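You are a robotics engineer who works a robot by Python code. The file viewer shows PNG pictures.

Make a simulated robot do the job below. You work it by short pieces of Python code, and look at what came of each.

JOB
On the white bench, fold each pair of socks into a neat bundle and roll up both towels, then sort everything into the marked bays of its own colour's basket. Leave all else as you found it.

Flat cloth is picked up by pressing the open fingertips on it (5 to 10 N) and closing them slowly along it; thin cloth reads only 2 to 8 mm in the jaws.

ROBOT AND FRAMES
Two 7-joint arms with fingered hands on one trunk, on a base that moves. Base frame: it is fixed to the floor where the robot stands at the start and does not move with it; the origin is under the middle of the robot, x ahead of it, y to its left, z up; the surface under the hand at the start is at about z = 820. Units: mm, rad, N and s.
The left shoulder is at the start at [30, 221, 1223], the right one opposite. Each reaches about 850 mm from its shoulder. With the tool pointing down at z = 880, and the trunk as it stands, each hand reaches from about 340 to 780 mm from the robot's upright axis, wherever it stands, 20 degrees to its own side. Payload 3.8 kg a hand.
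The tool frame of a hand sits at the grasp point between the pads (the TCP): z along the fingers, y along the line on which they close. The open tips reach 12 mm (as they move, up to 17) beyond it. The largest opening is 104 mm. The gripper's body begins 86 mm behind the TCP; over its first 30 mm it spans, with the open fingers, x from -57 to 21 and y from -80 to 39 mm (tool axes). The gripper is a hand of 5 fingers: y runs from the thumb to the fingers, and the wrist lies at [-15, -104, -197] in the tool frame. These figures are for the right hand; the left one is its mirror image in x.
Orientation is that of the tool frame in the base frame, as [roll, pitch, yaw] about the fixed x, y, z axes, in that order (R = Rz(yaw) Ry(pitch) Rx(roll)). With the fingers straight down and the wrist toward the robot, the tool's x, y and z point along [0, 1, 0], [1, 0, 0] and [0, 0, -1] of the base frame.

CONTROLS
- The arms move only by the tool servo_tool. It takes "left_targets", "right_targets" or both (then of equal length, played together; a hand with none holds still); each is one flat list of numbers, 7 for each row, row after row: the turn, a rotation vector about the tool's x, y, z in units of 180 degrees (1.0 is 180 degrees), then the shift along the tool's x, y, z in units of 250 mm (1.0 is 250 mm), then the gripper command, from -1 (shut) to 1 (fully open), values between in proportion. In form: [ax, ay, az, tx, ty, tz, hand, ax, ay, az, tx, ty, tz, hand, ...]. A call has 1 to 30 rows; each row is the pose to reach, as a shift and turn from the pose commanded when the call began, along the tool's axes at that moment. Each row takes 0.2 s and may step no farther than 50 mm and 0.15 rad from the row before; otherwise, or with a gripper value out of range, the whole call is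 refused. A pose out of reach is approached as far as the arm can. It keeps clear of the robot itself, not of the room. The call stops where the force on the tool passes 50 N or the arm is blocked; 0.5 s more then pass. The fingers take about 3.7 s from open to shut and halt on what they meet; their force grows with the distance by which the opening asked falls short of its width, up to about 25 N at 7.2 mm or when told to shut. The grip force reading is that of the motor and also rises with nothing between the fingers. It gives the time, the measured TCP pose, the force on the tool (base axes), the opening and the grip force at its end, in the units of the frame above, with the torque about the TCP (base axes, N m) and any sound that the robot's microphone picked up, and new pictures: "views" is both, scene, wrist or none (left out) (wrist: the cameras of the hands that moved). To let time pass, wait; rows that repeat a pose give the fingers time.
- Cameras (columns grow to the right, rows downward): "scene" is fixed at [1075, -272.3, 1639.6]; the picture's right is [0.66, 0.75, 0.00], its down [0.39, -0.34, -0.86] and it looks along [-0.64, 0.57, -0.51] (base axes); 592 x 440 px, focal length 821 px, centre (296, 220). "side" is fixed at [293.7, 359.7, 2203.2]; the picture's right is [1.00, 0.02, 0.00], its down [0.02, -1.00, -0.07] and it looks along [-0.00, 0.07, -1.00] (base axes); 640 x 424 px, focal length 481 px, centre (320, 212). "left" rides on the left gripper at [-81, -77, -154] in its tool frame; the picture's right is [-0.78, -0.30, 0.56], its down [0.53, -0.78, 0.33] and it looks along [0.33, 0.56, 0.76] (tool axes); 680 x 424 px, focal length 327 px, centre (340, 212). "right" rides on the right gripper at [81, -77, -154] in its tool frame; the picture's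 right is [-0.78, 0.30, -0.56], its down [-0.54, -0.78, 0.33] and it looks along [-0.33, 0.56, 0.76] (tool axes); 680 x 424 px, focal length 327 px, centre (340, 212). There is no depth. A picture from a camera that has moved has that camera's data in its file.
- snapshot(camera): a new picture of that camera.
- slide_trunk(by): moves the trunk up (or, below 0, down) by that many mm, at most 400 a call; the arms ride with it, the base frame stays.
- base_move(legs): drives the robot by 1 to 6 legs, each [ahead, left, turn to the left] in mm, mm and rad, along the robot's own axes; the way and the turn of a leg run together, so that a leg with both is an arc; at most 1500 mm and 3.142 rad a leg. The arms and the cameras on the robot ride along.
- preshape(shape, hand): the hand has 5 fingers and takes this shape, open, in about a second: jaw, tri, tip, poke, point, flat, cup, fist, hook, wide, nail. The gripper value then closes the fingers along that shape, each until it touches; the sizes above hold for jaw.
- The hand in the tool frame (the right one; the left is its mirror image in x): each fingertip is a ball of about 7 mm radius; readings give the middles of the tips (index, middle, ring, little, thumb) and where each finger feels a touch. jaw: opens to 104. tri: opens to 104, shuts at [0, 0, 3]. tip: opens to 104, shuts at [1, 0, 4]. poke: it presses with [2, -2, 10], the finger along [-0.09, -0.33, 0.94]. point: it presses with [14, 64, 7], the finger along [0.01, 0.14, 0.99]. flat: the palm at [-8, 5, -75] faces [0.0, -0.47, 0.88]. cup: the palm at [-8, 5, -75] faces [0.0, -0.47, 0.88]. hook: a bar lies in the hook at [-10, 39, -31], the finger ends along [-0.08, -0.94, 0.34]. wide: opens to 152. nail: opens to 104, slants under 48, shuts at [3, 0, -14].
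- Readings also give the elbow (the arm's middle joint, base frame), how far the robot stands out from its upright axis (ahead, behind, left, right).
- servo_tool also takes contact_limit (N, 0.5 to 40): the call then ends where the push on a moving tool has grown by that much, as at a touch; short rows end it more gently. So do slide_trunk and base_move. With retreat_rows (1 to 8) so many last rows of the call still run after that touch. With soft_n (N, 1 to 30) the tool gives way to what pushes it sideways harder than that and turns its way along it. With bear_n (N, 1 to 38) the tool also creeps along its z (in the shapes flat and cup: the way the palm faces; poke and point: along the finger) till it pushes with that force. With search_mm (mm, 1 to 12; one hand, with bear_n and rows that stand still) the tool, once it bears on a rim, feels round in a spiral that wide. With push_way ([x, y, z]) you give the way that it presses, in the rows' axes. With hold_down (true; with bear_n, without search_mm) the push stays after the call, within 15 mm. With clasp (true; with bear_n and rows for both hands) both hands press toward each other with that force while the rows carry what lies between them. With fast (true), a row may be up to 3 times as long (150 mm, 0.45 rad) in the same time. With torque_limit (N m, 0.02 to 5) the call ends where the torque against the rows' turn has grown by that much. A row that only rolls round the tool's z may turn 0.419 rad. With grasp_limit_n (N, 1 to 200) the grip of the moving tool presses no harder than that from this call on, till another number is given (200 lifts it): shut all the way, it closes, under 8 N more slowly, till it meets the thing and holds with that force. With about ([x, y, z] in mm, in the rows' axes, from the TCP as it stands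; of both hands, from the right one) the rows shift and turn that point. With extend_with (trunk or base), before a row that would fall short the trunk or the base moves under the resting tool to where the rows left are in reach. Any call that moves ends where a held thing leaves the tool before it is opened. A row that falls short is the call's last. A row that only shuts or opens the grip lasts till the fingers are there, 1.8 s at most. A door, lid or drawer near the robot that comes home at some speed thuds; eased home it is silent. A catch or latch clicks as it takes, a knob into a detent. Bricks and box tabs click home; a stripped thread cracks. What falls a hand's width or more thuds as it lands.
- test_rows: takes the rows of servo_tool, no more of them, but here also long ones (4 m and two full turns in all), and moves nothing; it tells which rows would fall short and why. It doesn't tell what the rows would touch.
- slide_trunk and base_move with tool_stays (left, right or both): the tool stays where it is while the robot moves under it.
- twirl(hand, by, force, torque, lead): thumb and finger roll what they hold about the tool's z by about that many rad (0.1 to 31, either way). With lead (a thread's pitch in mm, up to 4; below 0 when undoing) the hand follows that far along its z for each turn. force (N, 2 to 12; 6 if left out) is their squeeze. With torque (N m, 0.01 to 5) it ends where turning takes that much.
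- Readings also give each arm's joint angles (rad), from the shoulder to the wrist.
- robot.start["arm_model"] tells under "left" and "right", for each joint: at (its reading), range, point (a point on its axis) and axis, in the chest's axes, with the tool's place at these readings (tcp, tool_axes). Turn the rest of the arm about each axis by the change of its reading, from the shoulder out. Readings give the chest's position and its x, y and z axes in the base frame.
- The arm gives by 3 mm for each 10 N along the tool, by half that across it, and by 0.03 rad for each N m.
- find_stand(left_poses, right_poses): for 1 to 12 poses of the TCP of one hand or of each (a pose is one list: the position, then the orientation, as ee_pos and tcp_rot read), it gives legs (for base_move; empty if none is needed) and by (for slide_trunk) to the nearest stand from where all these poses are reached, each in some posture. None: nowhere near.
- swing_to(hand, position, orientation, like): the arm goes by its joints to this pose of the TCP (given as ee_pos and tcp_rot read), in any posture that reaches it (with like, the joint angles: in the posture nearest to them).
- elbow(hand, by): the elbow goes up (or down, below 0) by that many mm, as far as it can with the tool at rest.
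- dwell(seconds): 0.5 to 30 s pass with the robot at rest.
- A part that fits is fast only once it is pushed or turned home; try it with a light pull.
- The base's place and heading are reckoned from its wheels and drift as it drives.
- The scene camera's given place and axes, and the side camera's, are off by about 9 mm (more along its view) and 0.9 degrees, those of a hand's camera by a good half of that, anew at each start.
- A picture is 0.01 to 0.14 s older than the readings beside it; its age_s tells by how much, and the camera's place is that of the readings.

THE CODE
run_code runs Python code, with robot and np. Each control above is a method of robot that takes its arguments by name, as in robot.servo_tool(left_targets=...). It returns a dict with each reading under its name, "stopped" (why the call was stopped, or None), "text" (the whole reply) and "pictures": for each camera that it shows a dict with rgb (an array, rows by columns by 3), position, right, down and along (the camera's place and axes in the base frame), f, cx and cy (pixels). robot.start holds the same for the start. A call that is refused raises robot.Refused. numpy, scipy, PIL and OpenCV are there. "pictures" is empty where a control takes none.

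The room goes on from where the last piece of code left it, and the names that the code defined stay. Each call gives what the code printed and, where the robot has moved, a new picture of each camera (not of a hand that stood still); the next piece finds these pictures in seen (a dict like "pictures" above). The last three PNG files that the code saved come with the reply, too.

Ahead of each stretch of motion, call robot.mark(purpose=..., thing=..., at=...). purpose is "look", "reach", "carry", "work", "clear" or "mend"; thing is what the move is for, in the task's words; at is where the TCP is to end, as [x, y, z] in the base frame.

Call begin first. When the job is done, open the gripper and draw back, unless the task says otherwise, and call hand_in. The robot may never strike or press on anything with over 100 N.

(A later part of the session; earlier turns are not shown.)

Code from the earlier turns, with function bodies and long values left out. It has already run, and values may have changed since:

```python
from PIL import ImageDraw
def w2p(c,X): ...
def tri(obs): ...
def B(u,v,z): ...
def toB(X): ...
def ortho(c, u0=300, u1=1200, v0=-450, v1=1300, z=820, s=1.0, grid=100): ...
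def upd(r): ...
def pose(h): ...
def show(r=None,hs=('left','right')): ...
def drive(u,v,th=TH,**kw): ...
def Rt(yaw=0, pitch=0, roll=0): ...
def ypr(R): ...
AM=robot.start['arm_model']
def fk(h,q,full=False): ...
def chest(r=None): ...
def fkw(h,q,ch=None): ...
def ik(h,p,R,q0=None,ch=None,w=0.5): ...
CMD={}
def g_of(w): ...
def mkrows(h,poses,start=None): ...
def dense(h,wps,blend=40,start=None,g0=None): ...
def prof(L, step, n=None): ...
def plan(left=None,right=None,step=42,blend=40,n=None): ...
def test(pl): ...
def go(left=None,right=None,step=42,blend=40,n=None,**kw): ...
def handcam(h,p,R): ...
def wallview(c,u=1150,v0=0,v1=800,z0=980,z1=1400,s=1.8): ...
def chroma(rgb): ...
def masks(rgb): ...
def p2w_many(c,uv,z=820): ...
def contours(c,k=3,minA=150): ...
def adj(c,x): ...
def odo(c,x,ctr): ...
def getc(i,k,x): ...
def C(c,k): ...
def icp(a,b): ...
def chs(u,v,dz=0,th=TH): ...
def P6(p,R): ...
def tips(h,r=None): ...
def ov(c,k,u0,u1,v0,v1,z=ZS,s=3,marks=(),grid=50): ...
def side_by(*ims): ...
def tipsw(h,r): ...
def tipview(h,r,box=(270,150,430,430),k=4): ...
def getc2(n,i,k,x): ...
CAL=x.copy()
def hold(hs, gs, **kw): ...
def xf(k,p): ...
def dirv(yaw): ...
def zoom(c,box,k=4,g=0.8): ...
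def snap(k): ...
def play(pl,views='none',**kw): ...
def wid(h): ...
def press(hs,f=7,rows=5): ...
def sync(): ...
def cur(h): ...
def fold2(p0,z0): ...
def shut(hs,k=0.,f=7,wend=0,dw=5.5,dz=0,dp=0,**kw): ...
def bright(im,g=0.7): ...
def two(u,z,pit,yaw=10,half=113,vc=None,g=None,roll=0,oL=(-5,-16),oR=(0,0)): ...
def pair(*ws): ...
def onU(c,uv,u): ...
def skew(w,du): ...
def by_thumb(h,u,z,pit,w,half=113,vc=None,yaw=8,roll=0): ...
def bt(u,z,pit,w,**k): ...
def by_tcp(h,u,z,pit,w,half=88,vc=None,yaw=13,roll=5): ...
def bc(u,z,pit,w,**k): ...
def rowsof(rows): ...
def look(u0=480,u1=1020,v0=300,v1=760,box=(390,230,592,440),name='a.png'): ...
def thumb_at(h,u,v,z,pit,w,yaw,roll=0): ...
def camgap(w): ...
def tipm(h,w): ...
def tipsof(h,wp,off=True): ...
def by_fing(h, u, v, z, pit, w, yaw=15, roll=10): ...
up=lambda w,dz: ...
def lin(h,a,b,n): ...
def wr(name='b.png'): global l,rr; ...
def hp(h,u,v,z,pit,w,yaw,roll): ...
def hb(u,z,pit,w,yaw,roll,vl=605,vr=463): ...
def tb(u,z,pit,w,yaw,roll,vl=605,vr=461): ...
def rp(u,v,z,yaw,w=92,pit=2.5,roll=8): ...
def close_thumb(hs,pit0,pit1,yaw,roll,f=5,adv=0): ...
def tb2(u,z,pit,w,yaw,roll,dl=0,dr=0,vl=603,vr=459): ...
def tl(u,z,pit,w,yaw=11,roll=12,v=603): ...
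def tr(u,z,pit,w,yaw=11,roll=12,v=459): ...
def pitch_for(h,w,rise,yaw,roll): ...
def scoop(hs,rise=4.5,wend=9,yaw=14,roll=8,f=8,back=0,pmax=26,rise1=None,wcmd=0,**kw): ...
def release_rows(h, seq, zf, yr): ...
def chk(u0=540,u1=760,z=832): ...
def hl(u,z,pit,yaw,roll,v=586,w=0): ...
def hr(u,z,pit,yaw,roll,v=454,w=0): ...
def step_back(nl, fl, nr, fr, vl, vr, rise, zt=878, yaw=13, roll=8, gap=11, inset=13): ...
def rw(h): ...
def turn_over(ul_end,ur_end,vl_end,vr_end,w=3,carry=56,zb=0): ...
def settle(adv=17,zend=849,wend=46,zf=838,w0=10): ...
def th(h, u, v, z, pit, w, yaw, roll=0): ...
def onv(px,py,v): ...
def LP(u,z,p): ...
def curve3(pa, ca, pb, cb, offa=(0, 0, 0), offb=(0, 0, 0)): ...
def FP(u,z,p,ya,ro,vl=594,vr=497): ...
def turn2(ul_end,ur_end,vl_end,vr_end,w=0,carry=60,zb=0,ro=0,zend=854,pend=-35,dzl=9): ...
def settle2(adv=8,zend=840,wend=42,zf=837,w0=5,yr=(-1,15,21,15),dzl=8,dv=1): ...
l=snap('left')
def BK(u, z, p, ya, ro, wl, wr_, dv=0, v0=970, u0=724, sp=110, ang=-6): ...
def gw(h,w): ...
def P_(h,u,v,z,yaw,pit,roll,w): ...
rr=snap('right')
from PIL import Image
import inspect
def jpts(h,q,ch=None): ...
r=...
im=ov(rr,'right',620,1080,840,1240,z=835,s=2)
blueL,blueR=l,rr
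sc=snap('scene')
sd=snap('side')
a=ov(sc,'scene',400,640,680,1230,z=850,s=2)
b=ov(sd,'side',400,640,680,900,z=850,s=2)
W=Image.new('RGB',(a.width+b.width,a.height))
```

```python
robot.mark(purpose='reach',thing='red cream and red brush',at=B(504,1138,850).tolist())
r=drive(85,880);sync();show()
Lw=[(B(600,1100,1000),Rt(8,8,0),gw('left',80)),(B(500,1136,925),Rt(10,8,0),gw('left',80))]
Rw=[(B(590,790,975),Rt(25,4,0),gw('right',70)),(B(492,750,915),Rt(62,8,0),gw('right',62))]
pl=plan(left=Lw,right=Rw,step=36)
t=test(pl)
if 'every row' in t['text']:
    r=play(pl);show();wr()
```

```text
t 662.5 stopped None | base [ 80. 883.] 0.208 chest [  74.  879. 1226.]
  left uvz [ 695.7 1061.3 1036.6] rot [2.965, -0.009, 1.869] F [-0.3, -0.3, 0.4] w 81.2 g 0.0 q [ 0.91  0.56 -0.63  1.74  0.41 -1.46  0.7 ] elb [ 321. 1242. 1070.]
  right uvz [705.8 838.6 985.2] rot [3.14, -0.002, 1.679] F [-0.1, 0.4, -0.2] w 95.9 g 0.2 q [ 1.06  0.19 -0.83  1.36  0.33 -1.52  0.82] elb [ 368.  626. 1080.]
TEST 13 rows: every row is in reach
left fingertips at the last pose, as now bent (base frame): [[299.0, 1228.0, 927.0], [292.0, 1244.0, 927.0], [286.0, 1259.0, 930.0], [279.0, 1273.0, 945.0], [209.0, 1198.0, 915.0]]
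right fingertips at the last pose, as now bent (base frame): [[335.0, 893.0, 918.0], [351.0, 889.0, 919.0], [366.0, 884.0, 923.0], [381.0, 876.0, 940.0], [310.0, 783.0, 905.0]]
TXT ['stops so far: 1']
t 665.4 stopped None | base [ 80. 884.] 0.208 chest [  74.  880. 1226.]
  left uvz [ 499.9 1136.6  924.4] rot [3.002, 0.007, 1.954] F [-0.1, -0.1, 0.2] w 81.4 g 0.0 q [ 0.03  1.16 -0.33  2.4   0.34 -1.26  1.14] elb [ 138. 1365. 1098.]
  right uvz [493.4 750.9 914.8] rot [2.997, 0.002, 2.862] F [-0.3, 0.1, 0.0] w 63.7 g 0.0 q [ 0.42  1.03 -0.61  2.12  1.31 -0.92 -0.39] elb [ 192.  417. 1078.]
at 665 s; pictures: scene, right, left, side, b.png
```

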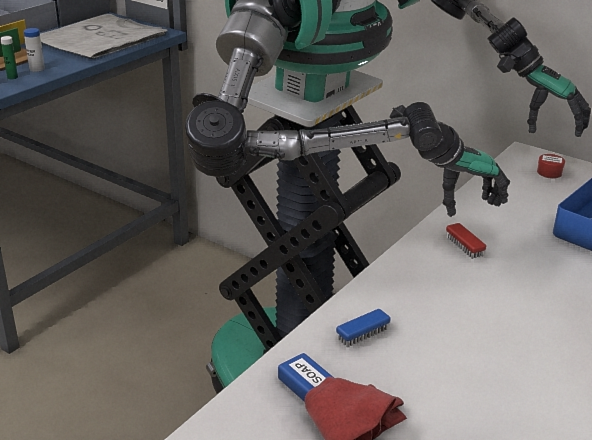

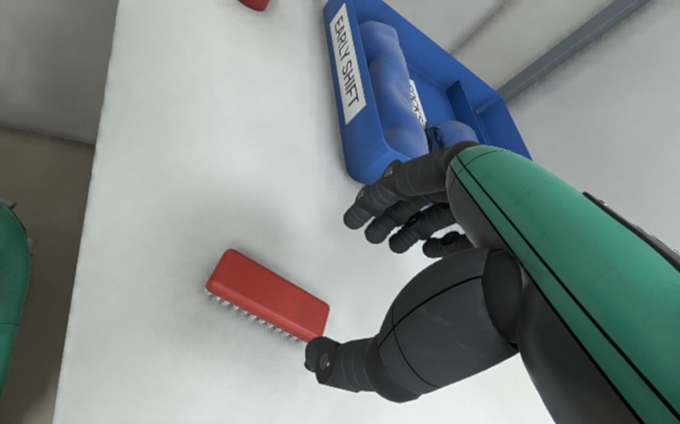

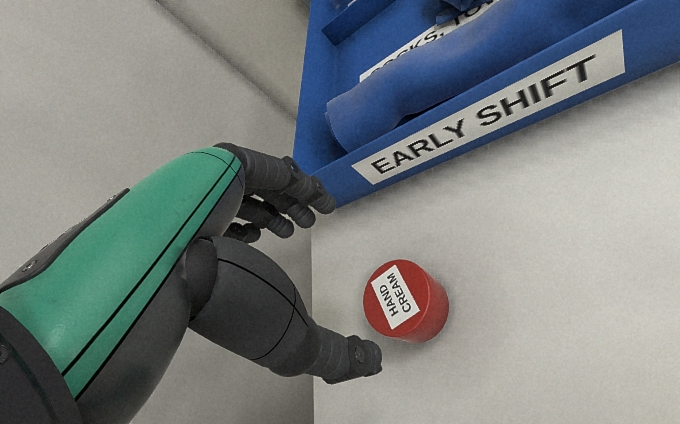

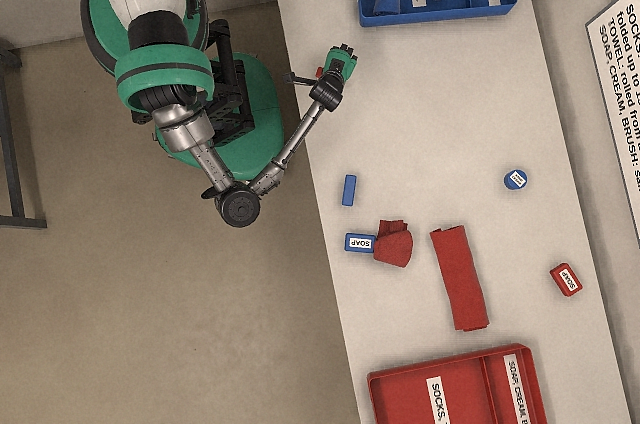

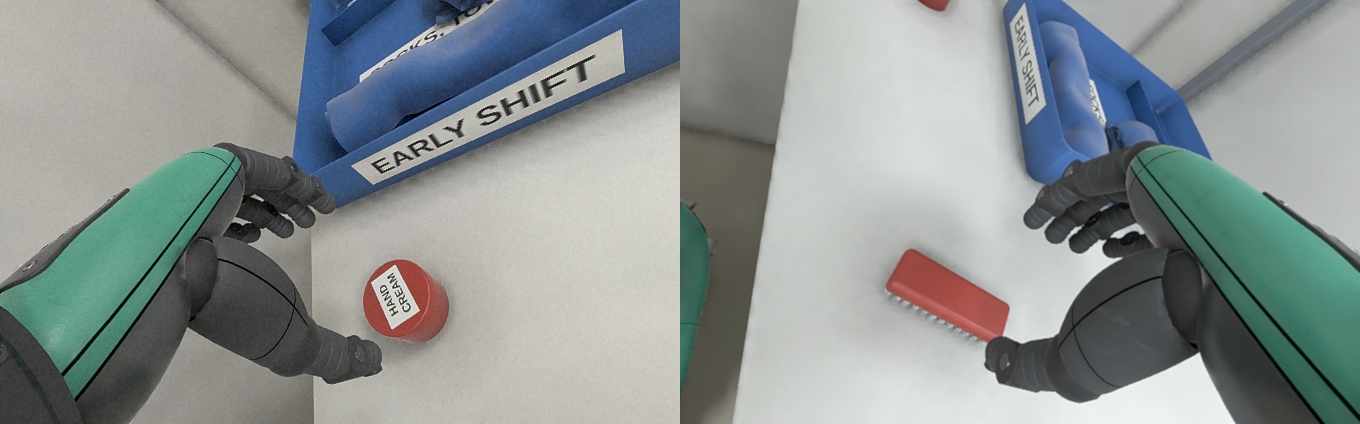

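```python
def sbs(ims,name='o.png'):
    W=Image.new('RGB',(sum(i.width for i in ims),max(i.height for i in ims)));x=0
    for i in ims: W.paste(i,(x,0));x+=i.width
    W.save(name)
sbs([ov(l,'left',440,580,1060,1200,z=862,s=4,grid=20),ov(l,'left',440,580,1060,1200,z=829,s=4,grid=20),ov(rr,'right',440,580,690,830,z=850,s=4,grid=20)])
print(np.round(tips('left')),np.round(tips('right')))
cl=C(l,'left');cr=C(rr,'right')
for h,c in(('left',cl),('right',cr)):
    print([np.round(w2p(c,B(*t))) for t in tips(h)])
```

```text
[[ 547. 1139.  926.]
 [ 544. 1155.  927.]
 [ 541. 1171.  930.]
 [ 538. 1186.  945.]
 [ 454. 1128.  915.]] [[506. 789. 917.]
 [521. 779. 917.]
 [536. 771. 921.]
 [550. 766. 933.]
 [475. 717. 907.]]
[array([326., 204.]), array([307., 218.]), array([286., 229.]), array([252., 232.]), array([369., 357.])]
[array([352., 215.]), array([373., 232.]), array([398., 243.]), array([429., 245.]), array([319., 351.])]
at 665 s; pictures: o.png
```

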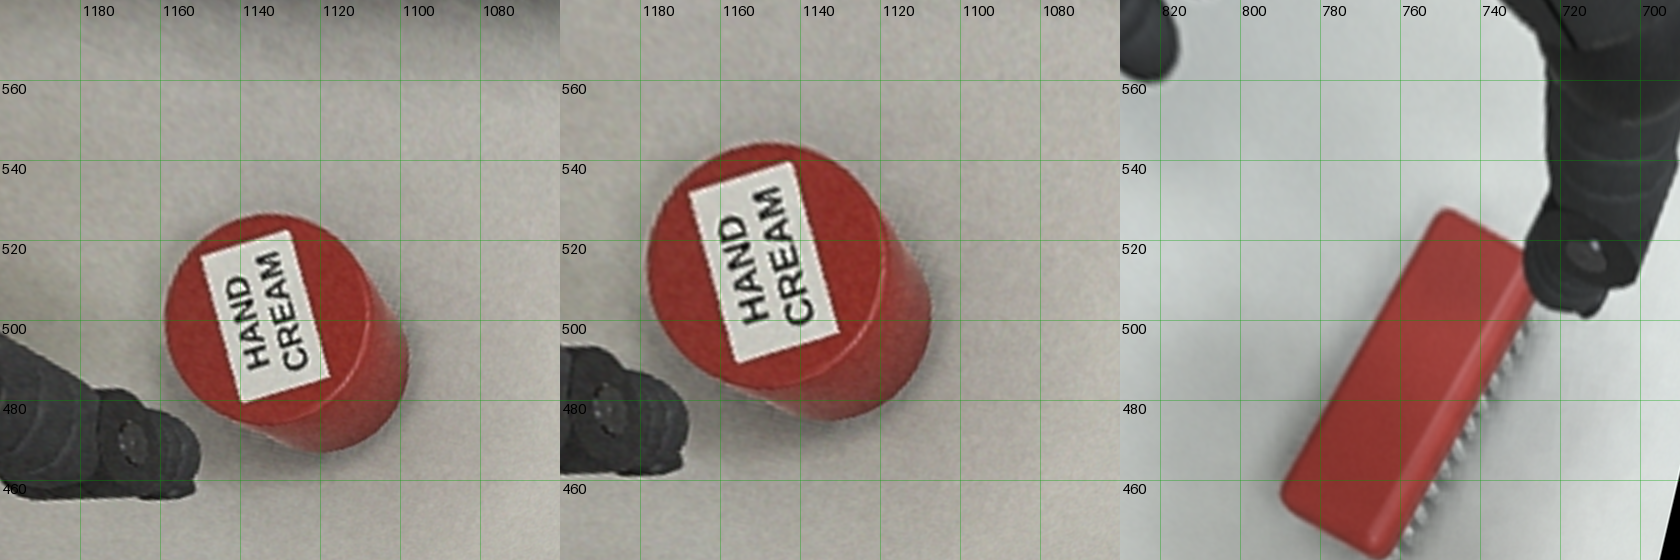

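```python
a=ov(blueR,'right',880,1120,830,1250,z=824,s=3,grid=20)
b=ov(sd,'side',700,920,-440,-60,z=825,s=3,grid=20)
W=Image.new('RGB',(a.width,a.height+b.height));W.paste(a,(0,0));W.paste(b,(0,a.height));W.save('o.png')
ov(blueR,'right',880,1120,830,1250,z=895,s=3,grid=20).save('o2.png')
```

```text
at 665 s; pictures: o.png, o2.png
```

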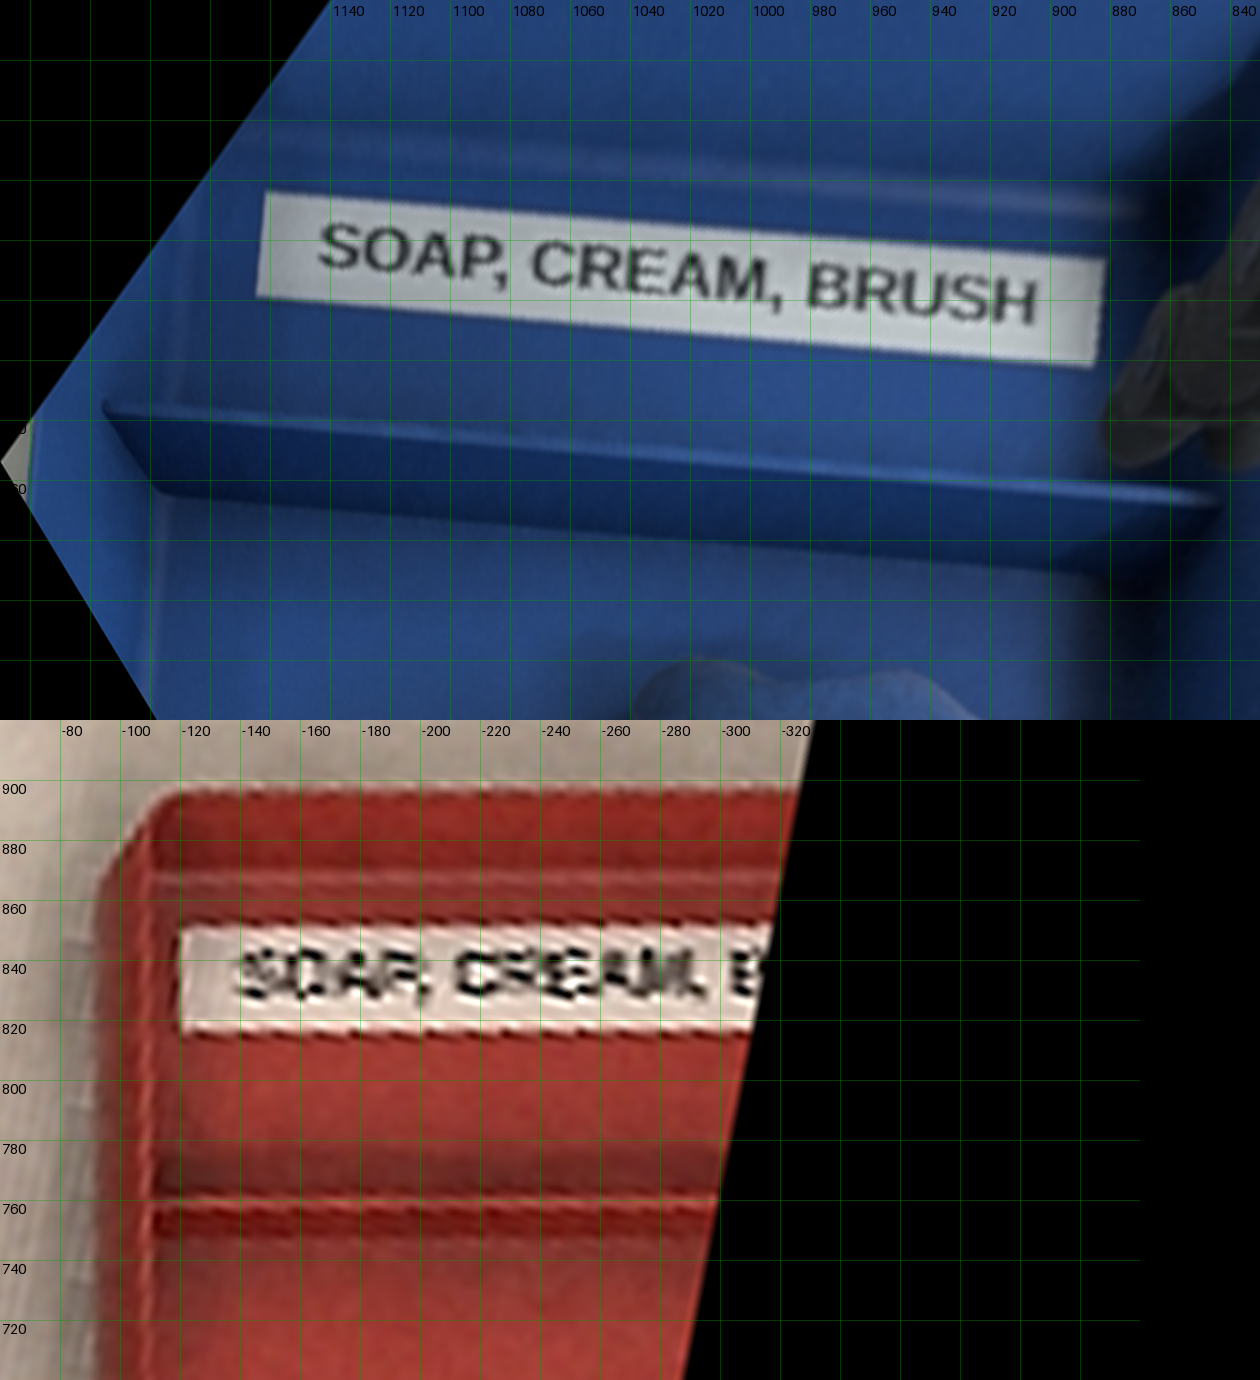

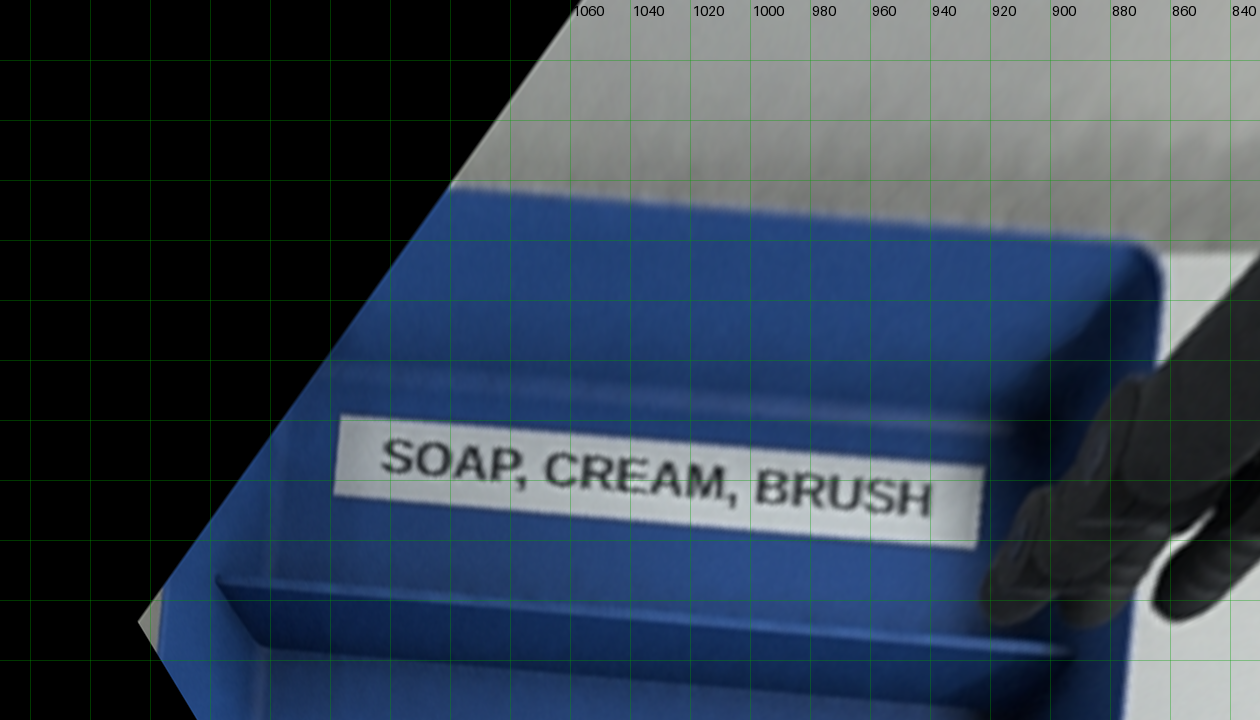

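```python
robot.mark(purpose='reach',thing='red cream and red brush',at=B(501,1132,850).tolist())
Lw=[(B(501,1132,890),Rt(10,8,0),gw('left',78)),(B(501,1132,850),Rt(10,8,0),gw('left',76))]
Rw=[(B(489,755,880),Rt(59.5,4,0),gw('right',56)),(B(489,755,844),Rt(59.5,4,0),gw('right',54))]
r=go(left=Lw,right=Rw,step=20,blend=15);show()
if not r['stopped']:
    r=hold(['left','right'],{'left':[gw('left',58),-1,-1],'right':[gw('right',36),-1,-1]},grasp_limit_n=10)
    show()
    for h in('left','right'):print(h,r.get(h+'_touch'),r[h+'_fingertips'])
wr()
```

```text
TXT ['stops so far: 1']
t 667.0 stopped None | base [ 80. 884.] 0.208 chest [  73.  881. 1226.]
  left uvz [ 500.6 1133.5  850.2] rot [2.998, -0.005, 1.957] F [-0.2, 0.1, 0.3] w 78.2 g 0.0 q [-0.02  1.03 -0.46  2.26  0.11 -1.15  1.15] elb [ 128. 1345. 1060.]
  right uvz [489.7 756.2 855.8] rot [3.087, 0.003, 2.822] F [-0.2, 1.5, 23.9] w 53.1 g 0.1 q [ 0.4   0.95 -0.71  2.04  1.12 -0.92 -0.32] elb [ 197.  434. 1055.]
TXT ['stops so far: 1']
t 671.6 stopped None | base [ 80. 884.] 0.208 chest [  73.  881. 1226.]
  left uvz [ 502.1 1132.6  850.1] rot [2.998, -0.009, 1.958] F [-0.2, -0.1, 0.1] w 48.3 g 9.8 q [-0.01  1.02 -0.47  2.25  0.11 -1.15  1.14] elb [ 129. 1344. 1058.]
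  right uvz [488.9 756.  853.7] rot [3.07, 0.004, 2.822] F [-1.8, -1.3, 19.2] w 0.0 g 10.0 q [ 0.39  0.95 -0.71  2.04  1.13 -0.9  -0.34] elb [ 193.  432. 1056.]
left [[-5.6, 27.0, 3.6], [9.4, 27.0, 4.3], None, None, [-0.8, -26.1, 2.2]] [[-5.8, 32.6, 4.5], [10.9, 32.4, 3.7], [26.9, 26.1, 1.2], [42.8, 27.6, -12.1], [-0.3, -31.3, 2.4]]
right [None, None, None, None, [2.4, -4.0, 7.3]] [[5.7, 1.9, 3.8], [-10.4, 1.4, 3.2], [-28.0, 4.9, -0.1], [-43.1, 6.6, -11.5], [-2.1, -4.2, 1.4]]
at 672 s; pictures: scene, right, left, side, b.png
```

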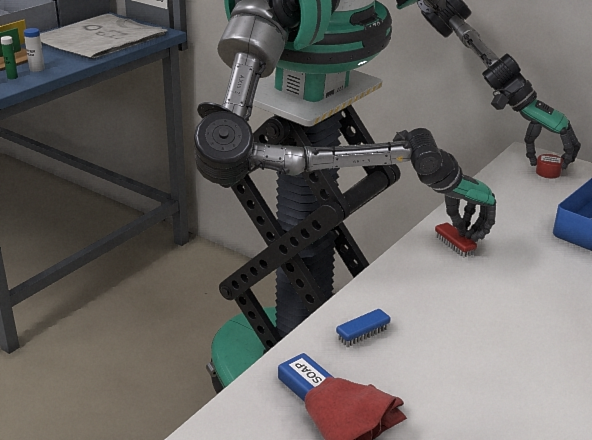

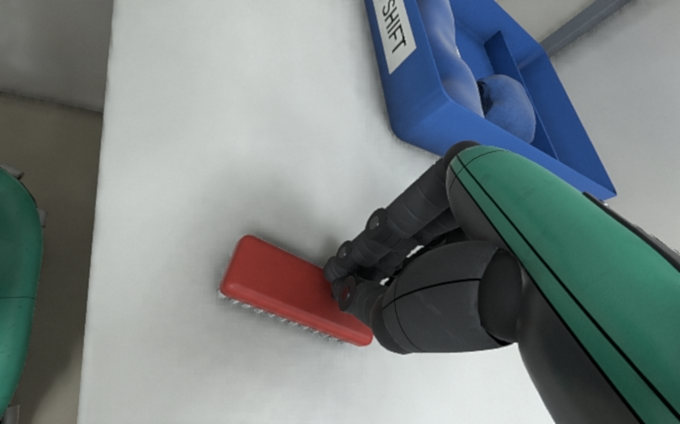

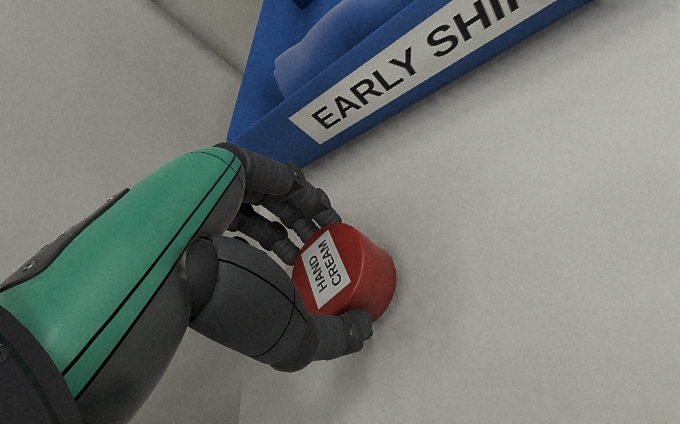

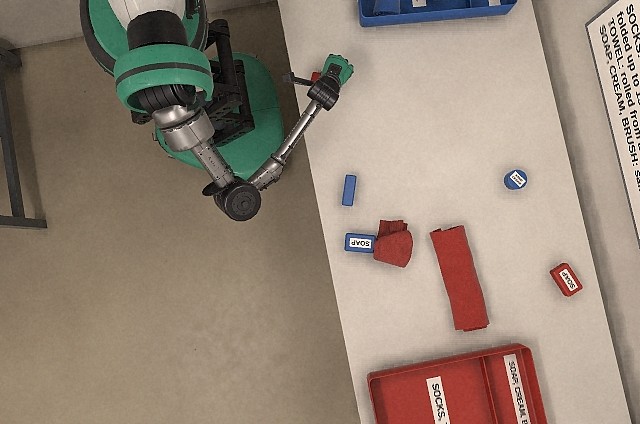

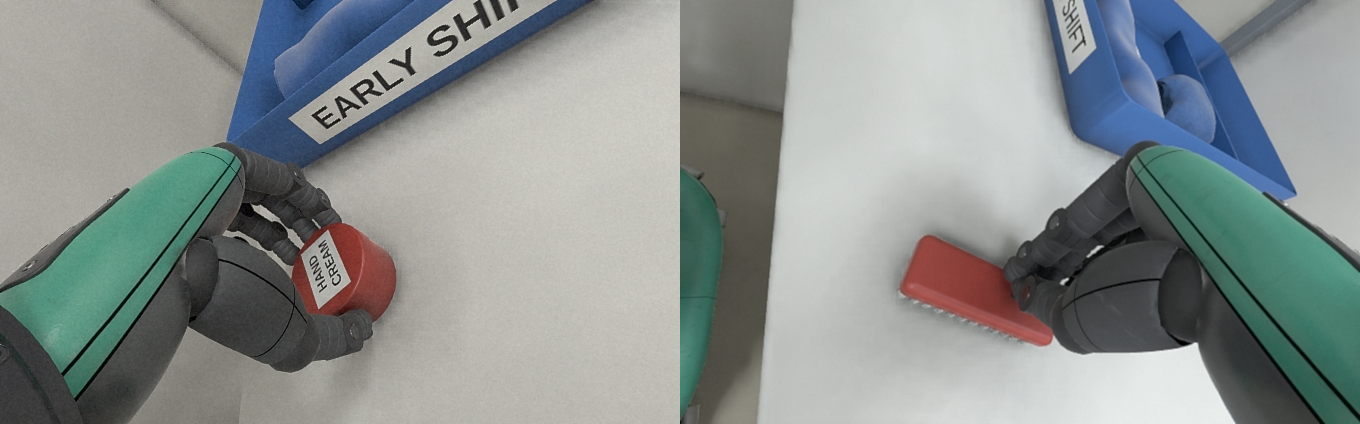

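```python
sc2=snap('scene');sd2=snap('side')
T=tips('right');print(np.round(T))
sbs([ov(sc,'scene',420,560,690,830,z=848,s=4,grid=20),ov(sc2,'scene',420,560,690,830,z=848,s=4,grid=20,marks=[t[:2] for t in T]),ov(rr,'right',420,560,690,830,z=847,s=4,grid=20,marks=[t[:2] for t in T])])
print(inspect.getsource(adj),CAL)
print(ypr(pose('right')[1]))
im=Image.fromarray(sc2['rgb'][170:280,410:520]).resize((880,880),Image.LANCZOS);d=ImageDraw.Draw(im)
for t in T:
    x,y=w2p(C(sc2,'scene'),B(*t));x=(x-410+.5)*8;y=(y-170+.5)*8;d.ellipse([x-6,y-6,x+6,y+6],outline=(255,255,0),width=2)
im.save('z.png')
```

```text
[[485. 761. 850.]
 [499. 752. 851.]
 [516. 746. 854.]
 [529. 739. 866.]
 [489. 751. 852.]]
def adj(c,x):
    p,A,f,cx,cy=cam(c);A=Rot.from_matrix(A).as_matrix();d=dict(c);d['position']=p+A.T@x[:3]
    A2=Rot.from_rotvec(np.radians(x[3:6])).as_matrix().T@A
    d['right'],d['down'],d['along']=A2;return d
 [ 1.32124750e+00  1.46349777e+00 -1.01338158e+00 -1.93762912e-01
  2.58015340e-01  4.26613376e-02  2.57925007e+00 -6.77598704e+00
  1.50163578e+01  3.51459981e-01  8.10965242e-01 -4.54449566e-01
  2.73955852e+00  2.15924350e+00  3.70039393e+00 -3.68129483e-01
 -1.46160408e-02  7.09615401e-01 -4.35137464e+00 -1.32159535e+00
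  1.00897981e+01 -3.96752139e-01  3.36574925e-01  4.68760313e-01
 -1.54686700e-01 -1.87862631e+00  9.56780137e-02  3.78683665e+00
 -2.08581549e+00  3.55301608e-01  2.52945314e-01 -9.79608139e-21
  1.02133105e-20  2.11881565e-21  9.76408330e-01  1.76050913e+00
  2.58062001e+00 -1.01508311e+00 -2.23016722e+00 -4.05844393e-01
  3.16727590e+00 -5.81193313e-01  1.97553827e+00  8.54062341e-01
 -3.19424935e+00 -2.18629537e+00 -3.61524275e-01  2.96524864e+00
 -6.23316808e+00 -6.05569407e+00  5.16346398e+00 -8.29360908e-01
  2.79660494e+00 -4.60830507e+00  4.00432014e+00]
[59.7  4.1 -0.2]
at 672 s; pictures: o.png, z.png
```

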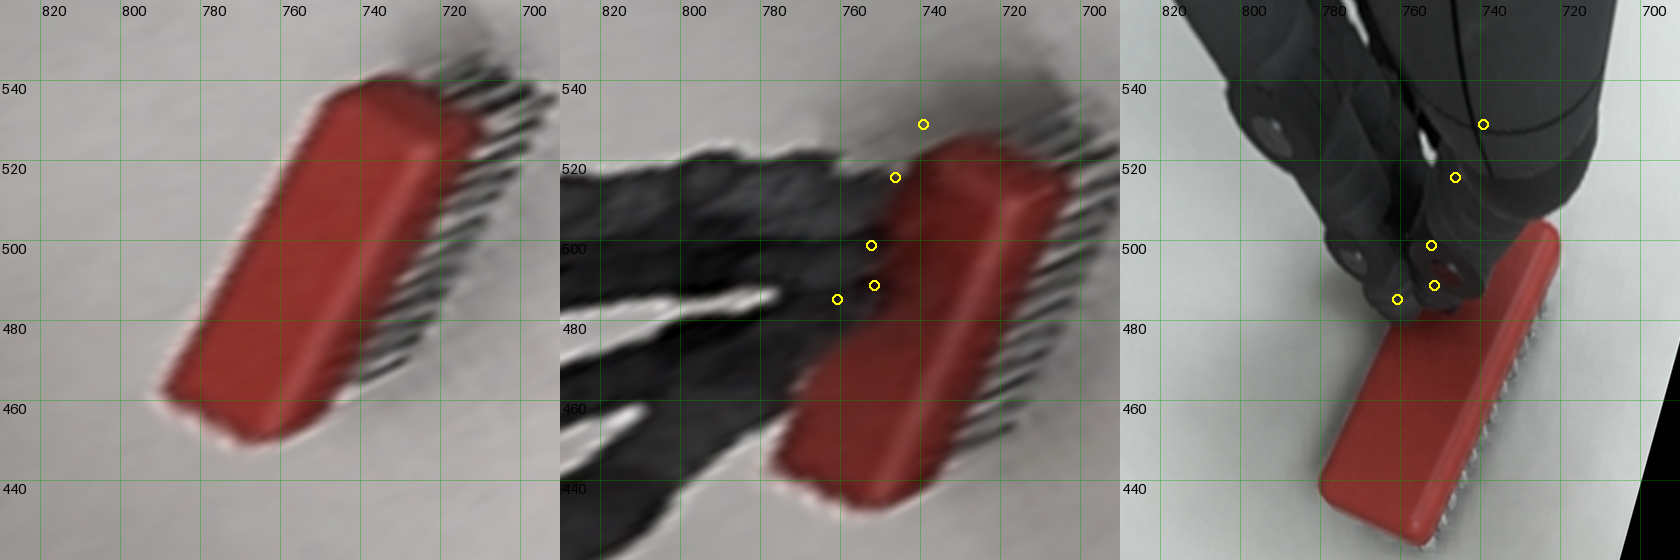

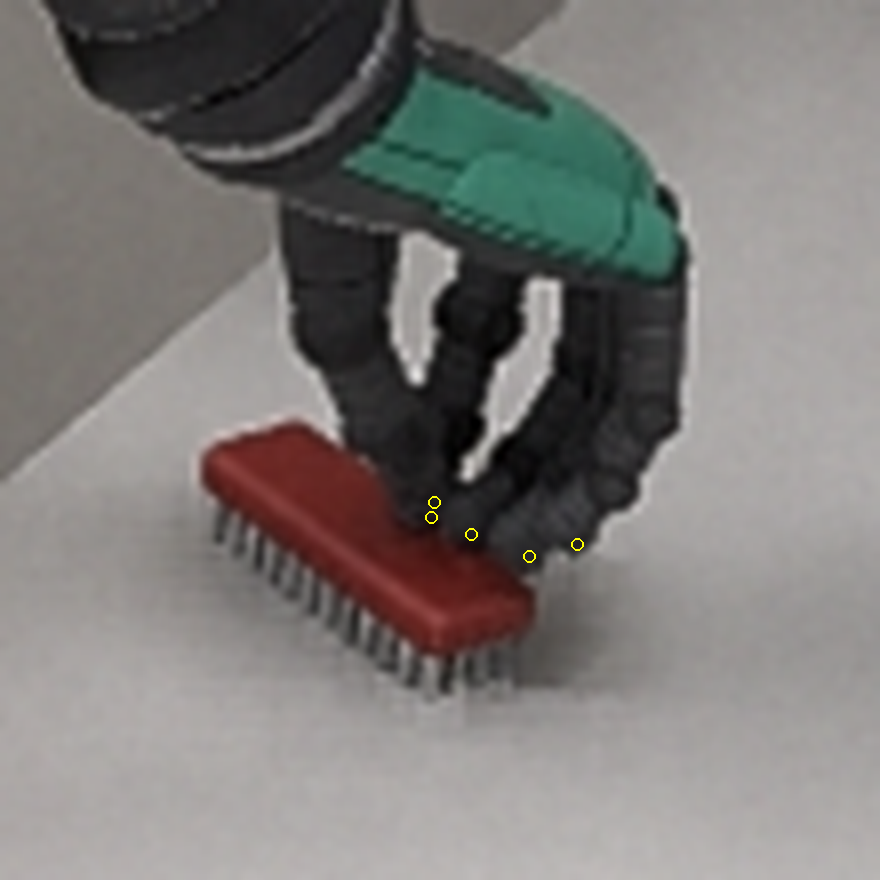

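```python
robot.mark(purpose='mend',thing='red brush',at=B(473,747,843).tolist())
CMD['right']=(B(489,755,844),Rt(59.5,4,0))
r=go(right=[(B(489,755,868),Rt(59.5,4,0),-1),(B(481,751,882),Rt(62,4,0),gw('right',40)),(B(473,747,882),Rt(65,4,0),gw('right',72))],step=10,blend=8)
r=hold(['right'],[gw('right',72)])
show(hs=['right']);print(r['right_fingertips'])
wr()
T=tips('right');sc2=snap('scene')
sbs([ov(sc2,'scene',400,560,670,830,z=848,s=4,grid=20,marks=[t[:2] for t in T]),ov(rr,'right',400,560,670,830,z=847,s=4,grid=20,marks=[t[:2] for t in T])])
```

```text
TXT ['stops so far: 1']
TXT ['stops so far: 1']
t 674.3 stopped None | base [ 80. 884.] 0.208 chest [  74.  880. 1226.]
  right uvz [472.7 746.7 881.9] rot [3.077, 0.002, 2.913] F [-0.1, 0.2, 0.0] w 73.1 g 0.0 q [ 0.4   1.04 -0.66  2.12  1.26 -0.94 -0.42] elb [ 189.  417. 1076.]
[[6.2, 42.8, 4.4], [-11.6, 43.2, 4.2], [-27.2, 43.2, 0.1], [-41.7, 43.4, -13.1], [-0.4, -44.3, 2.7]]
at 674 s; pictures: scene, right, side, b.png, o.png
```

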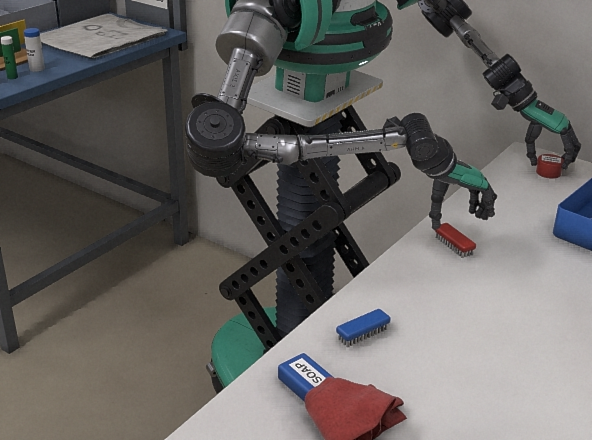

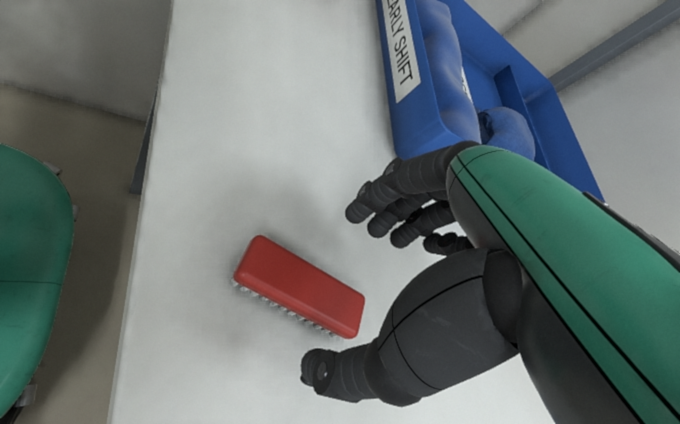

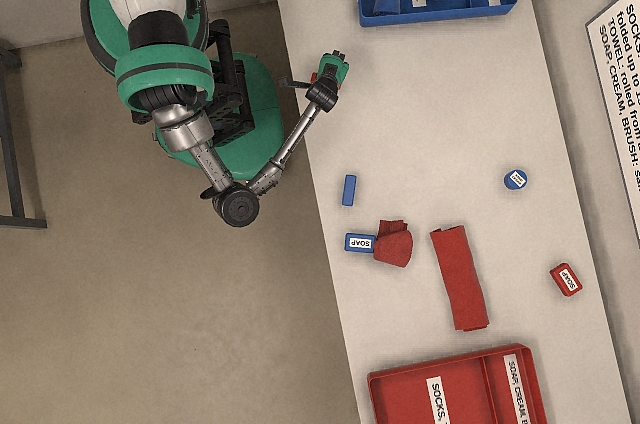

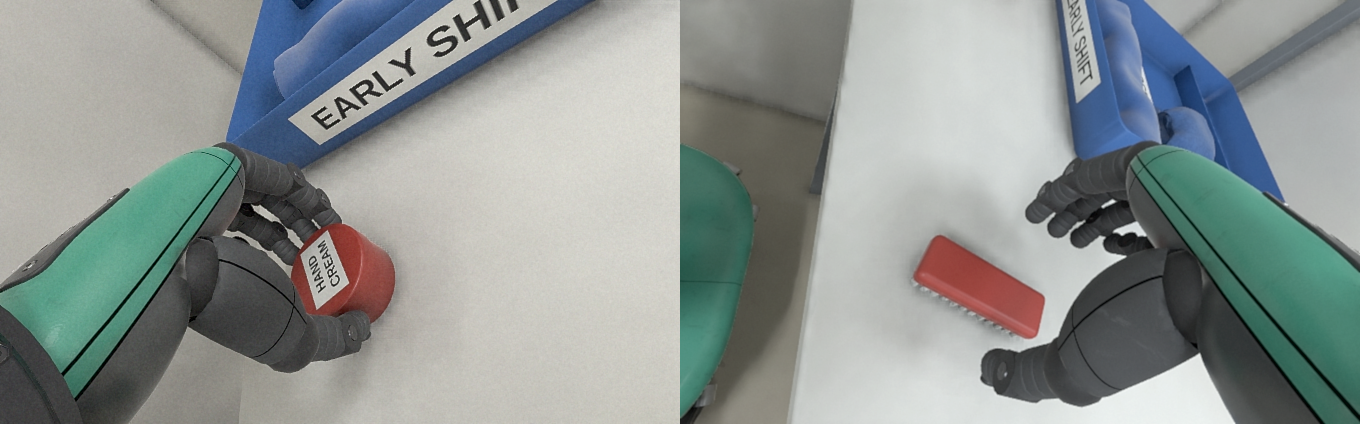

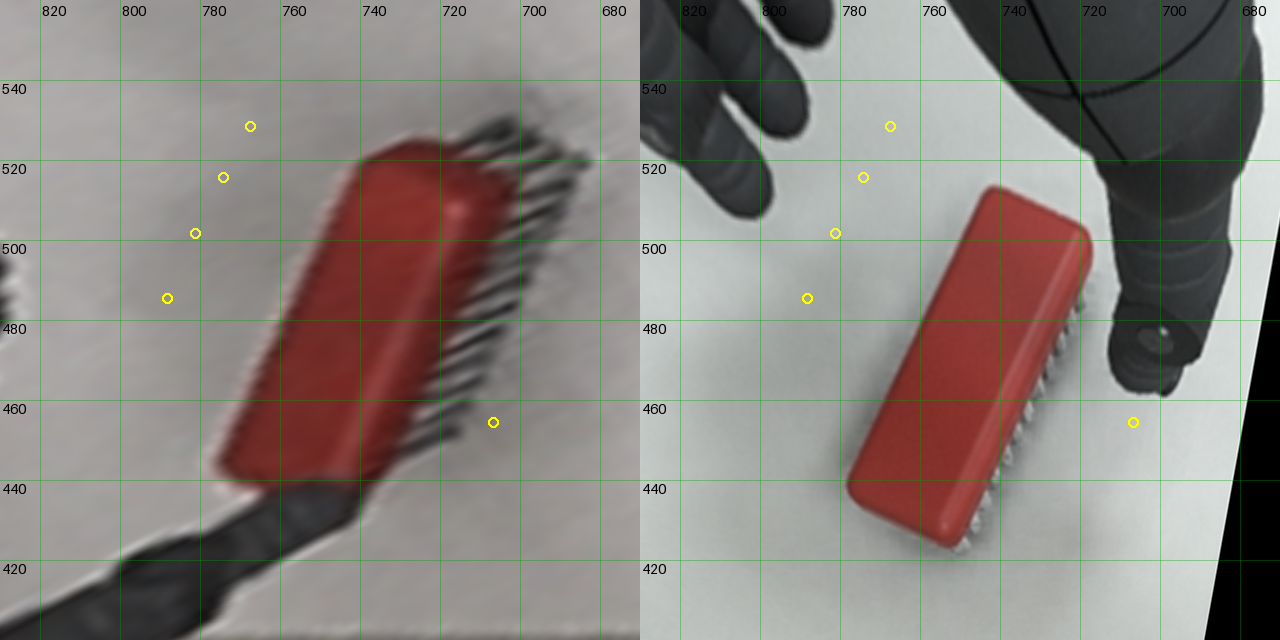

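```python
robot.mark(purpose='reach',thing='red brush',at=B(472,747,842).tolist())
r=go(right=[(B(472,747,842),Rt(65,4,0),gw('right',72))],step=14,contact_limit=5);show(hs=['right']);print(r.get('right_touch'))
if not r['stopped']:
    r=hold(['right'],[gw('right',48),gw('right',34),-1],grasp_limit_n=10)
    show(hs=['right']);print(r.get('right_touch'),r['right_fingertips'])
wr()
```

```text
TXT ['stops so far: 1']
t 676.5 stopped None | base [ 80. 884.] 0.208 chest [  74.  880. 1226.]
  right uvz [471.2 747.7 842.2] rot [3.075, -0.002, 2.918] F [-0.2, -0.2, 0.1] w 73.1 g 0.1 q [ 0.35  1.   -0.71  2.04  1.24 -0.88 -0.49] elb [ 184.  424. 1063.]
None
TXT ['stops so far: 1']
t 679.0 stopped None | base [ 80. 884.] 0.208 chest [  74.  880. 1226.]
  right uvz [471.3 747.4 842.3] rot [3.075, -0.002, 2.918] F [0.0, 0.1, 0.4] w 30.4 g 10.2 q [ 0.35  1.   -0.71  2.04  1.24 -0.88 -0.49] elb [ 184.  424. 1063.]
[[6.1, 17.0, 4.2], [-10.7, 16.4, 2.6], [-26.8, 16.1, -0.4], None, [0.7, -15.4, 3.1]] [[5.4, 22.5, 3.2], [-11.7, 21.9, 2.7], [-27.0, 21.4, 0.7], [-44.1, 19.5, -11.4], [0.4, -21.6, 2.8]]
at 679 s; pictures: scene, right, side, b.png
```

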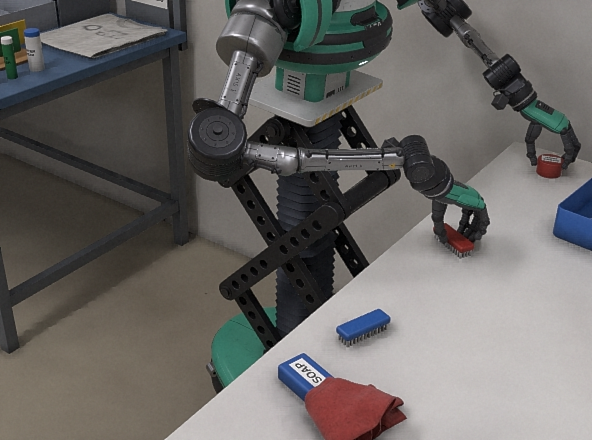

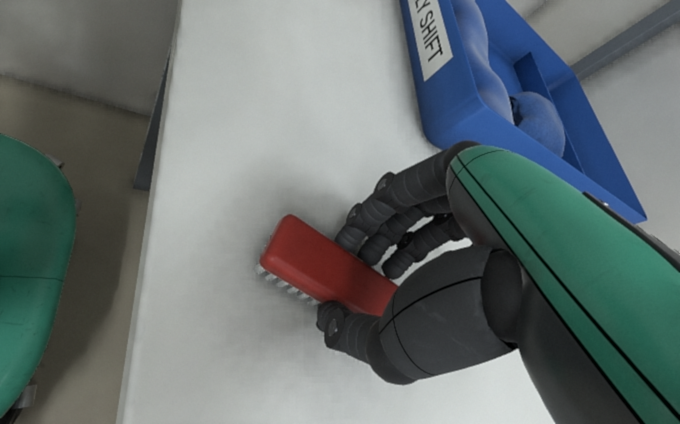

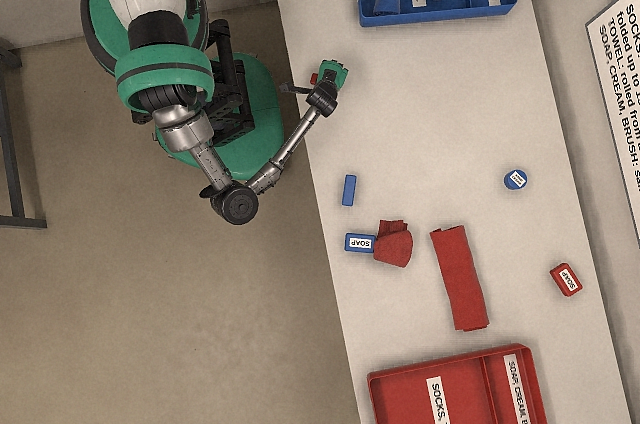

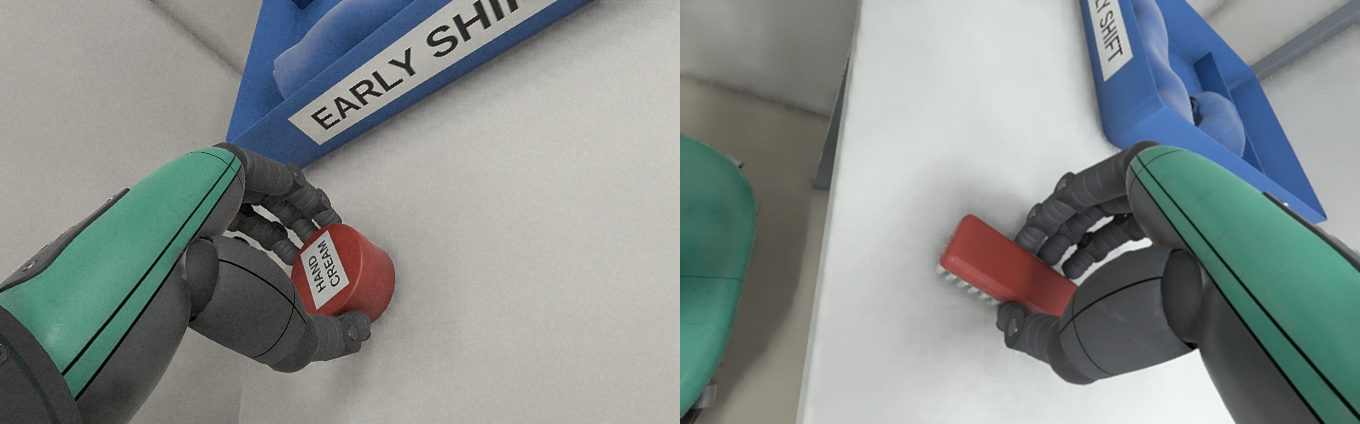

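```python
robot.mark(purpose='carry',thing='red cream and red brush',at=B(811,-156,853).tolist())
sync()
Lw=[(B(503,1132,915),Rt(10,8,0),-1),(B(560,1060,975),Rt(2,8,0),-1),(B(665,862,985),Rt(-10,8,0),-1)]
Rw=[(B(472,747,905),Rt(63,4,0),-1),(B(545,690,965),Rt(35,4,0),-1),(B(665,640,975),Rt(0,4,0),-1)]
pl=plan(left=Lw,right=Rw,step=34)
print([camgap((a,b)).tolist() for a,b in zip(pl['left'],pl['right'])])
t=test(pl)
if 'every row' in t['text']:
    r=play(pl);show()
    if not r['stopped'] and rw('left')>40 and rw('right')>25:
        r=drive(181,-130);sync();show();print(r['text'][-400:])
wr()
```

```text
[[60.0, 331.0, -1.0], [60.0, 328.0, -2.0], [60.0, 319.0, 2.0], [59.0, 306.0, 7.0], [58.0, 289.0, 12.0], [56.0, 270.0, 12.0], [52.0, 247.0, 9.0], [45.0, 221.0, 6.0], [35.0, 194.0, 5.0], [23.0, 167.0, 4.0], [11.0, 141.0, 4.0], [-2.0, 115.0, 4.0], [-16.0, 89.0, 4.0], [-23.0, 78.0, 4.0]]
TEST 14 rows: every row is in reach
left fingertips at the last pose, as now bent (base frame): [[501.0, 977.0, 986.0], [501.0, 994.0, 986.0], [494.0, 1010.0, 988.0], [494.0, 1026.0, 1001.0], [438.0, 981.0, 978.0]]
right fingertips at the last pose, as now bent (base frame): [[537.0, 775.0, 972.0], [541.0, 758.0, 973.0], [544.0, 743.0, 976.0], [545.0, 726.0, 988.0], [496.0, 761.0, 970.0]]
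TXT ['stops so far: 1']
t 682.4 stopped None | base [ 80. 884.] 0.208 chest [  75.  880. 1226.]
  left uvz [664.8 862.3 984.7] rot [3.009, 0.003, 1.609] F [-0.2, -0.1, -0.9] w 47.8 g 10.0 q [ 0.93  0.21 -0.86  1.61  0.29 -1.42  0.72] elb [ 347. 1140. 1049.]
  right uvz [664.9 640.2 974.7] rot [3.07, -0.004, 1.782] F [-0.1, 0.1, -0.2] w 28.3 g 10.0 q [ 0.76  0.78 -0.6   1.78  0.63 -1.3   0.59] elb [ 273.  465. 1070.]
t 688.7 stopped None | base [192. -96.] 0.218 chest [ 182. -101. 1226.]
  left uvz [ 771.9 -115.2  985. ] rot [3.007, 0.005, 1.616] F [-0.2, -0.1, -1.0] w 47.8 g 9.9 q [ 0.93  0.21 -0.86  1.61  0.29 -1.42  0.72] elb [ 452.  160. 1048.]
  right uvz [ 773.7 -337.3  973.9] rot [3.068, -0.002, 1.789] F [-0.1, 0.2, -0.3] w 28.8 g 10.2 q [ 0.76  0.78 -0.6   1.78  0.63 -1.3   0.59] elb [ 382. -514. 1070.]
6, -14.9, 2.8]]
right_joint angles: [0.764, 0.778, -0.604, 1.777, 0.63, -1.302, 0.59]
right_elbow: [481.1, -422.7, 1069.9]
trunk travel left (down, up): [-297.0, 159.0]
robot x, y, heading: [208.0, -54.3, 0.218]
stands out: [650.0, 390.0, 350.0, 500.0]
chest position: [198.8, -60.4, 1225.7]
chest axes: [[0.9747, 0.2127, -0.0687], [-0.2132, 0.977, -0.0002], [0.0671, 0.0148, 0.9976]]
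stops so far: 1
at 689 s; pictures: scene, right, left, side, b.png
```

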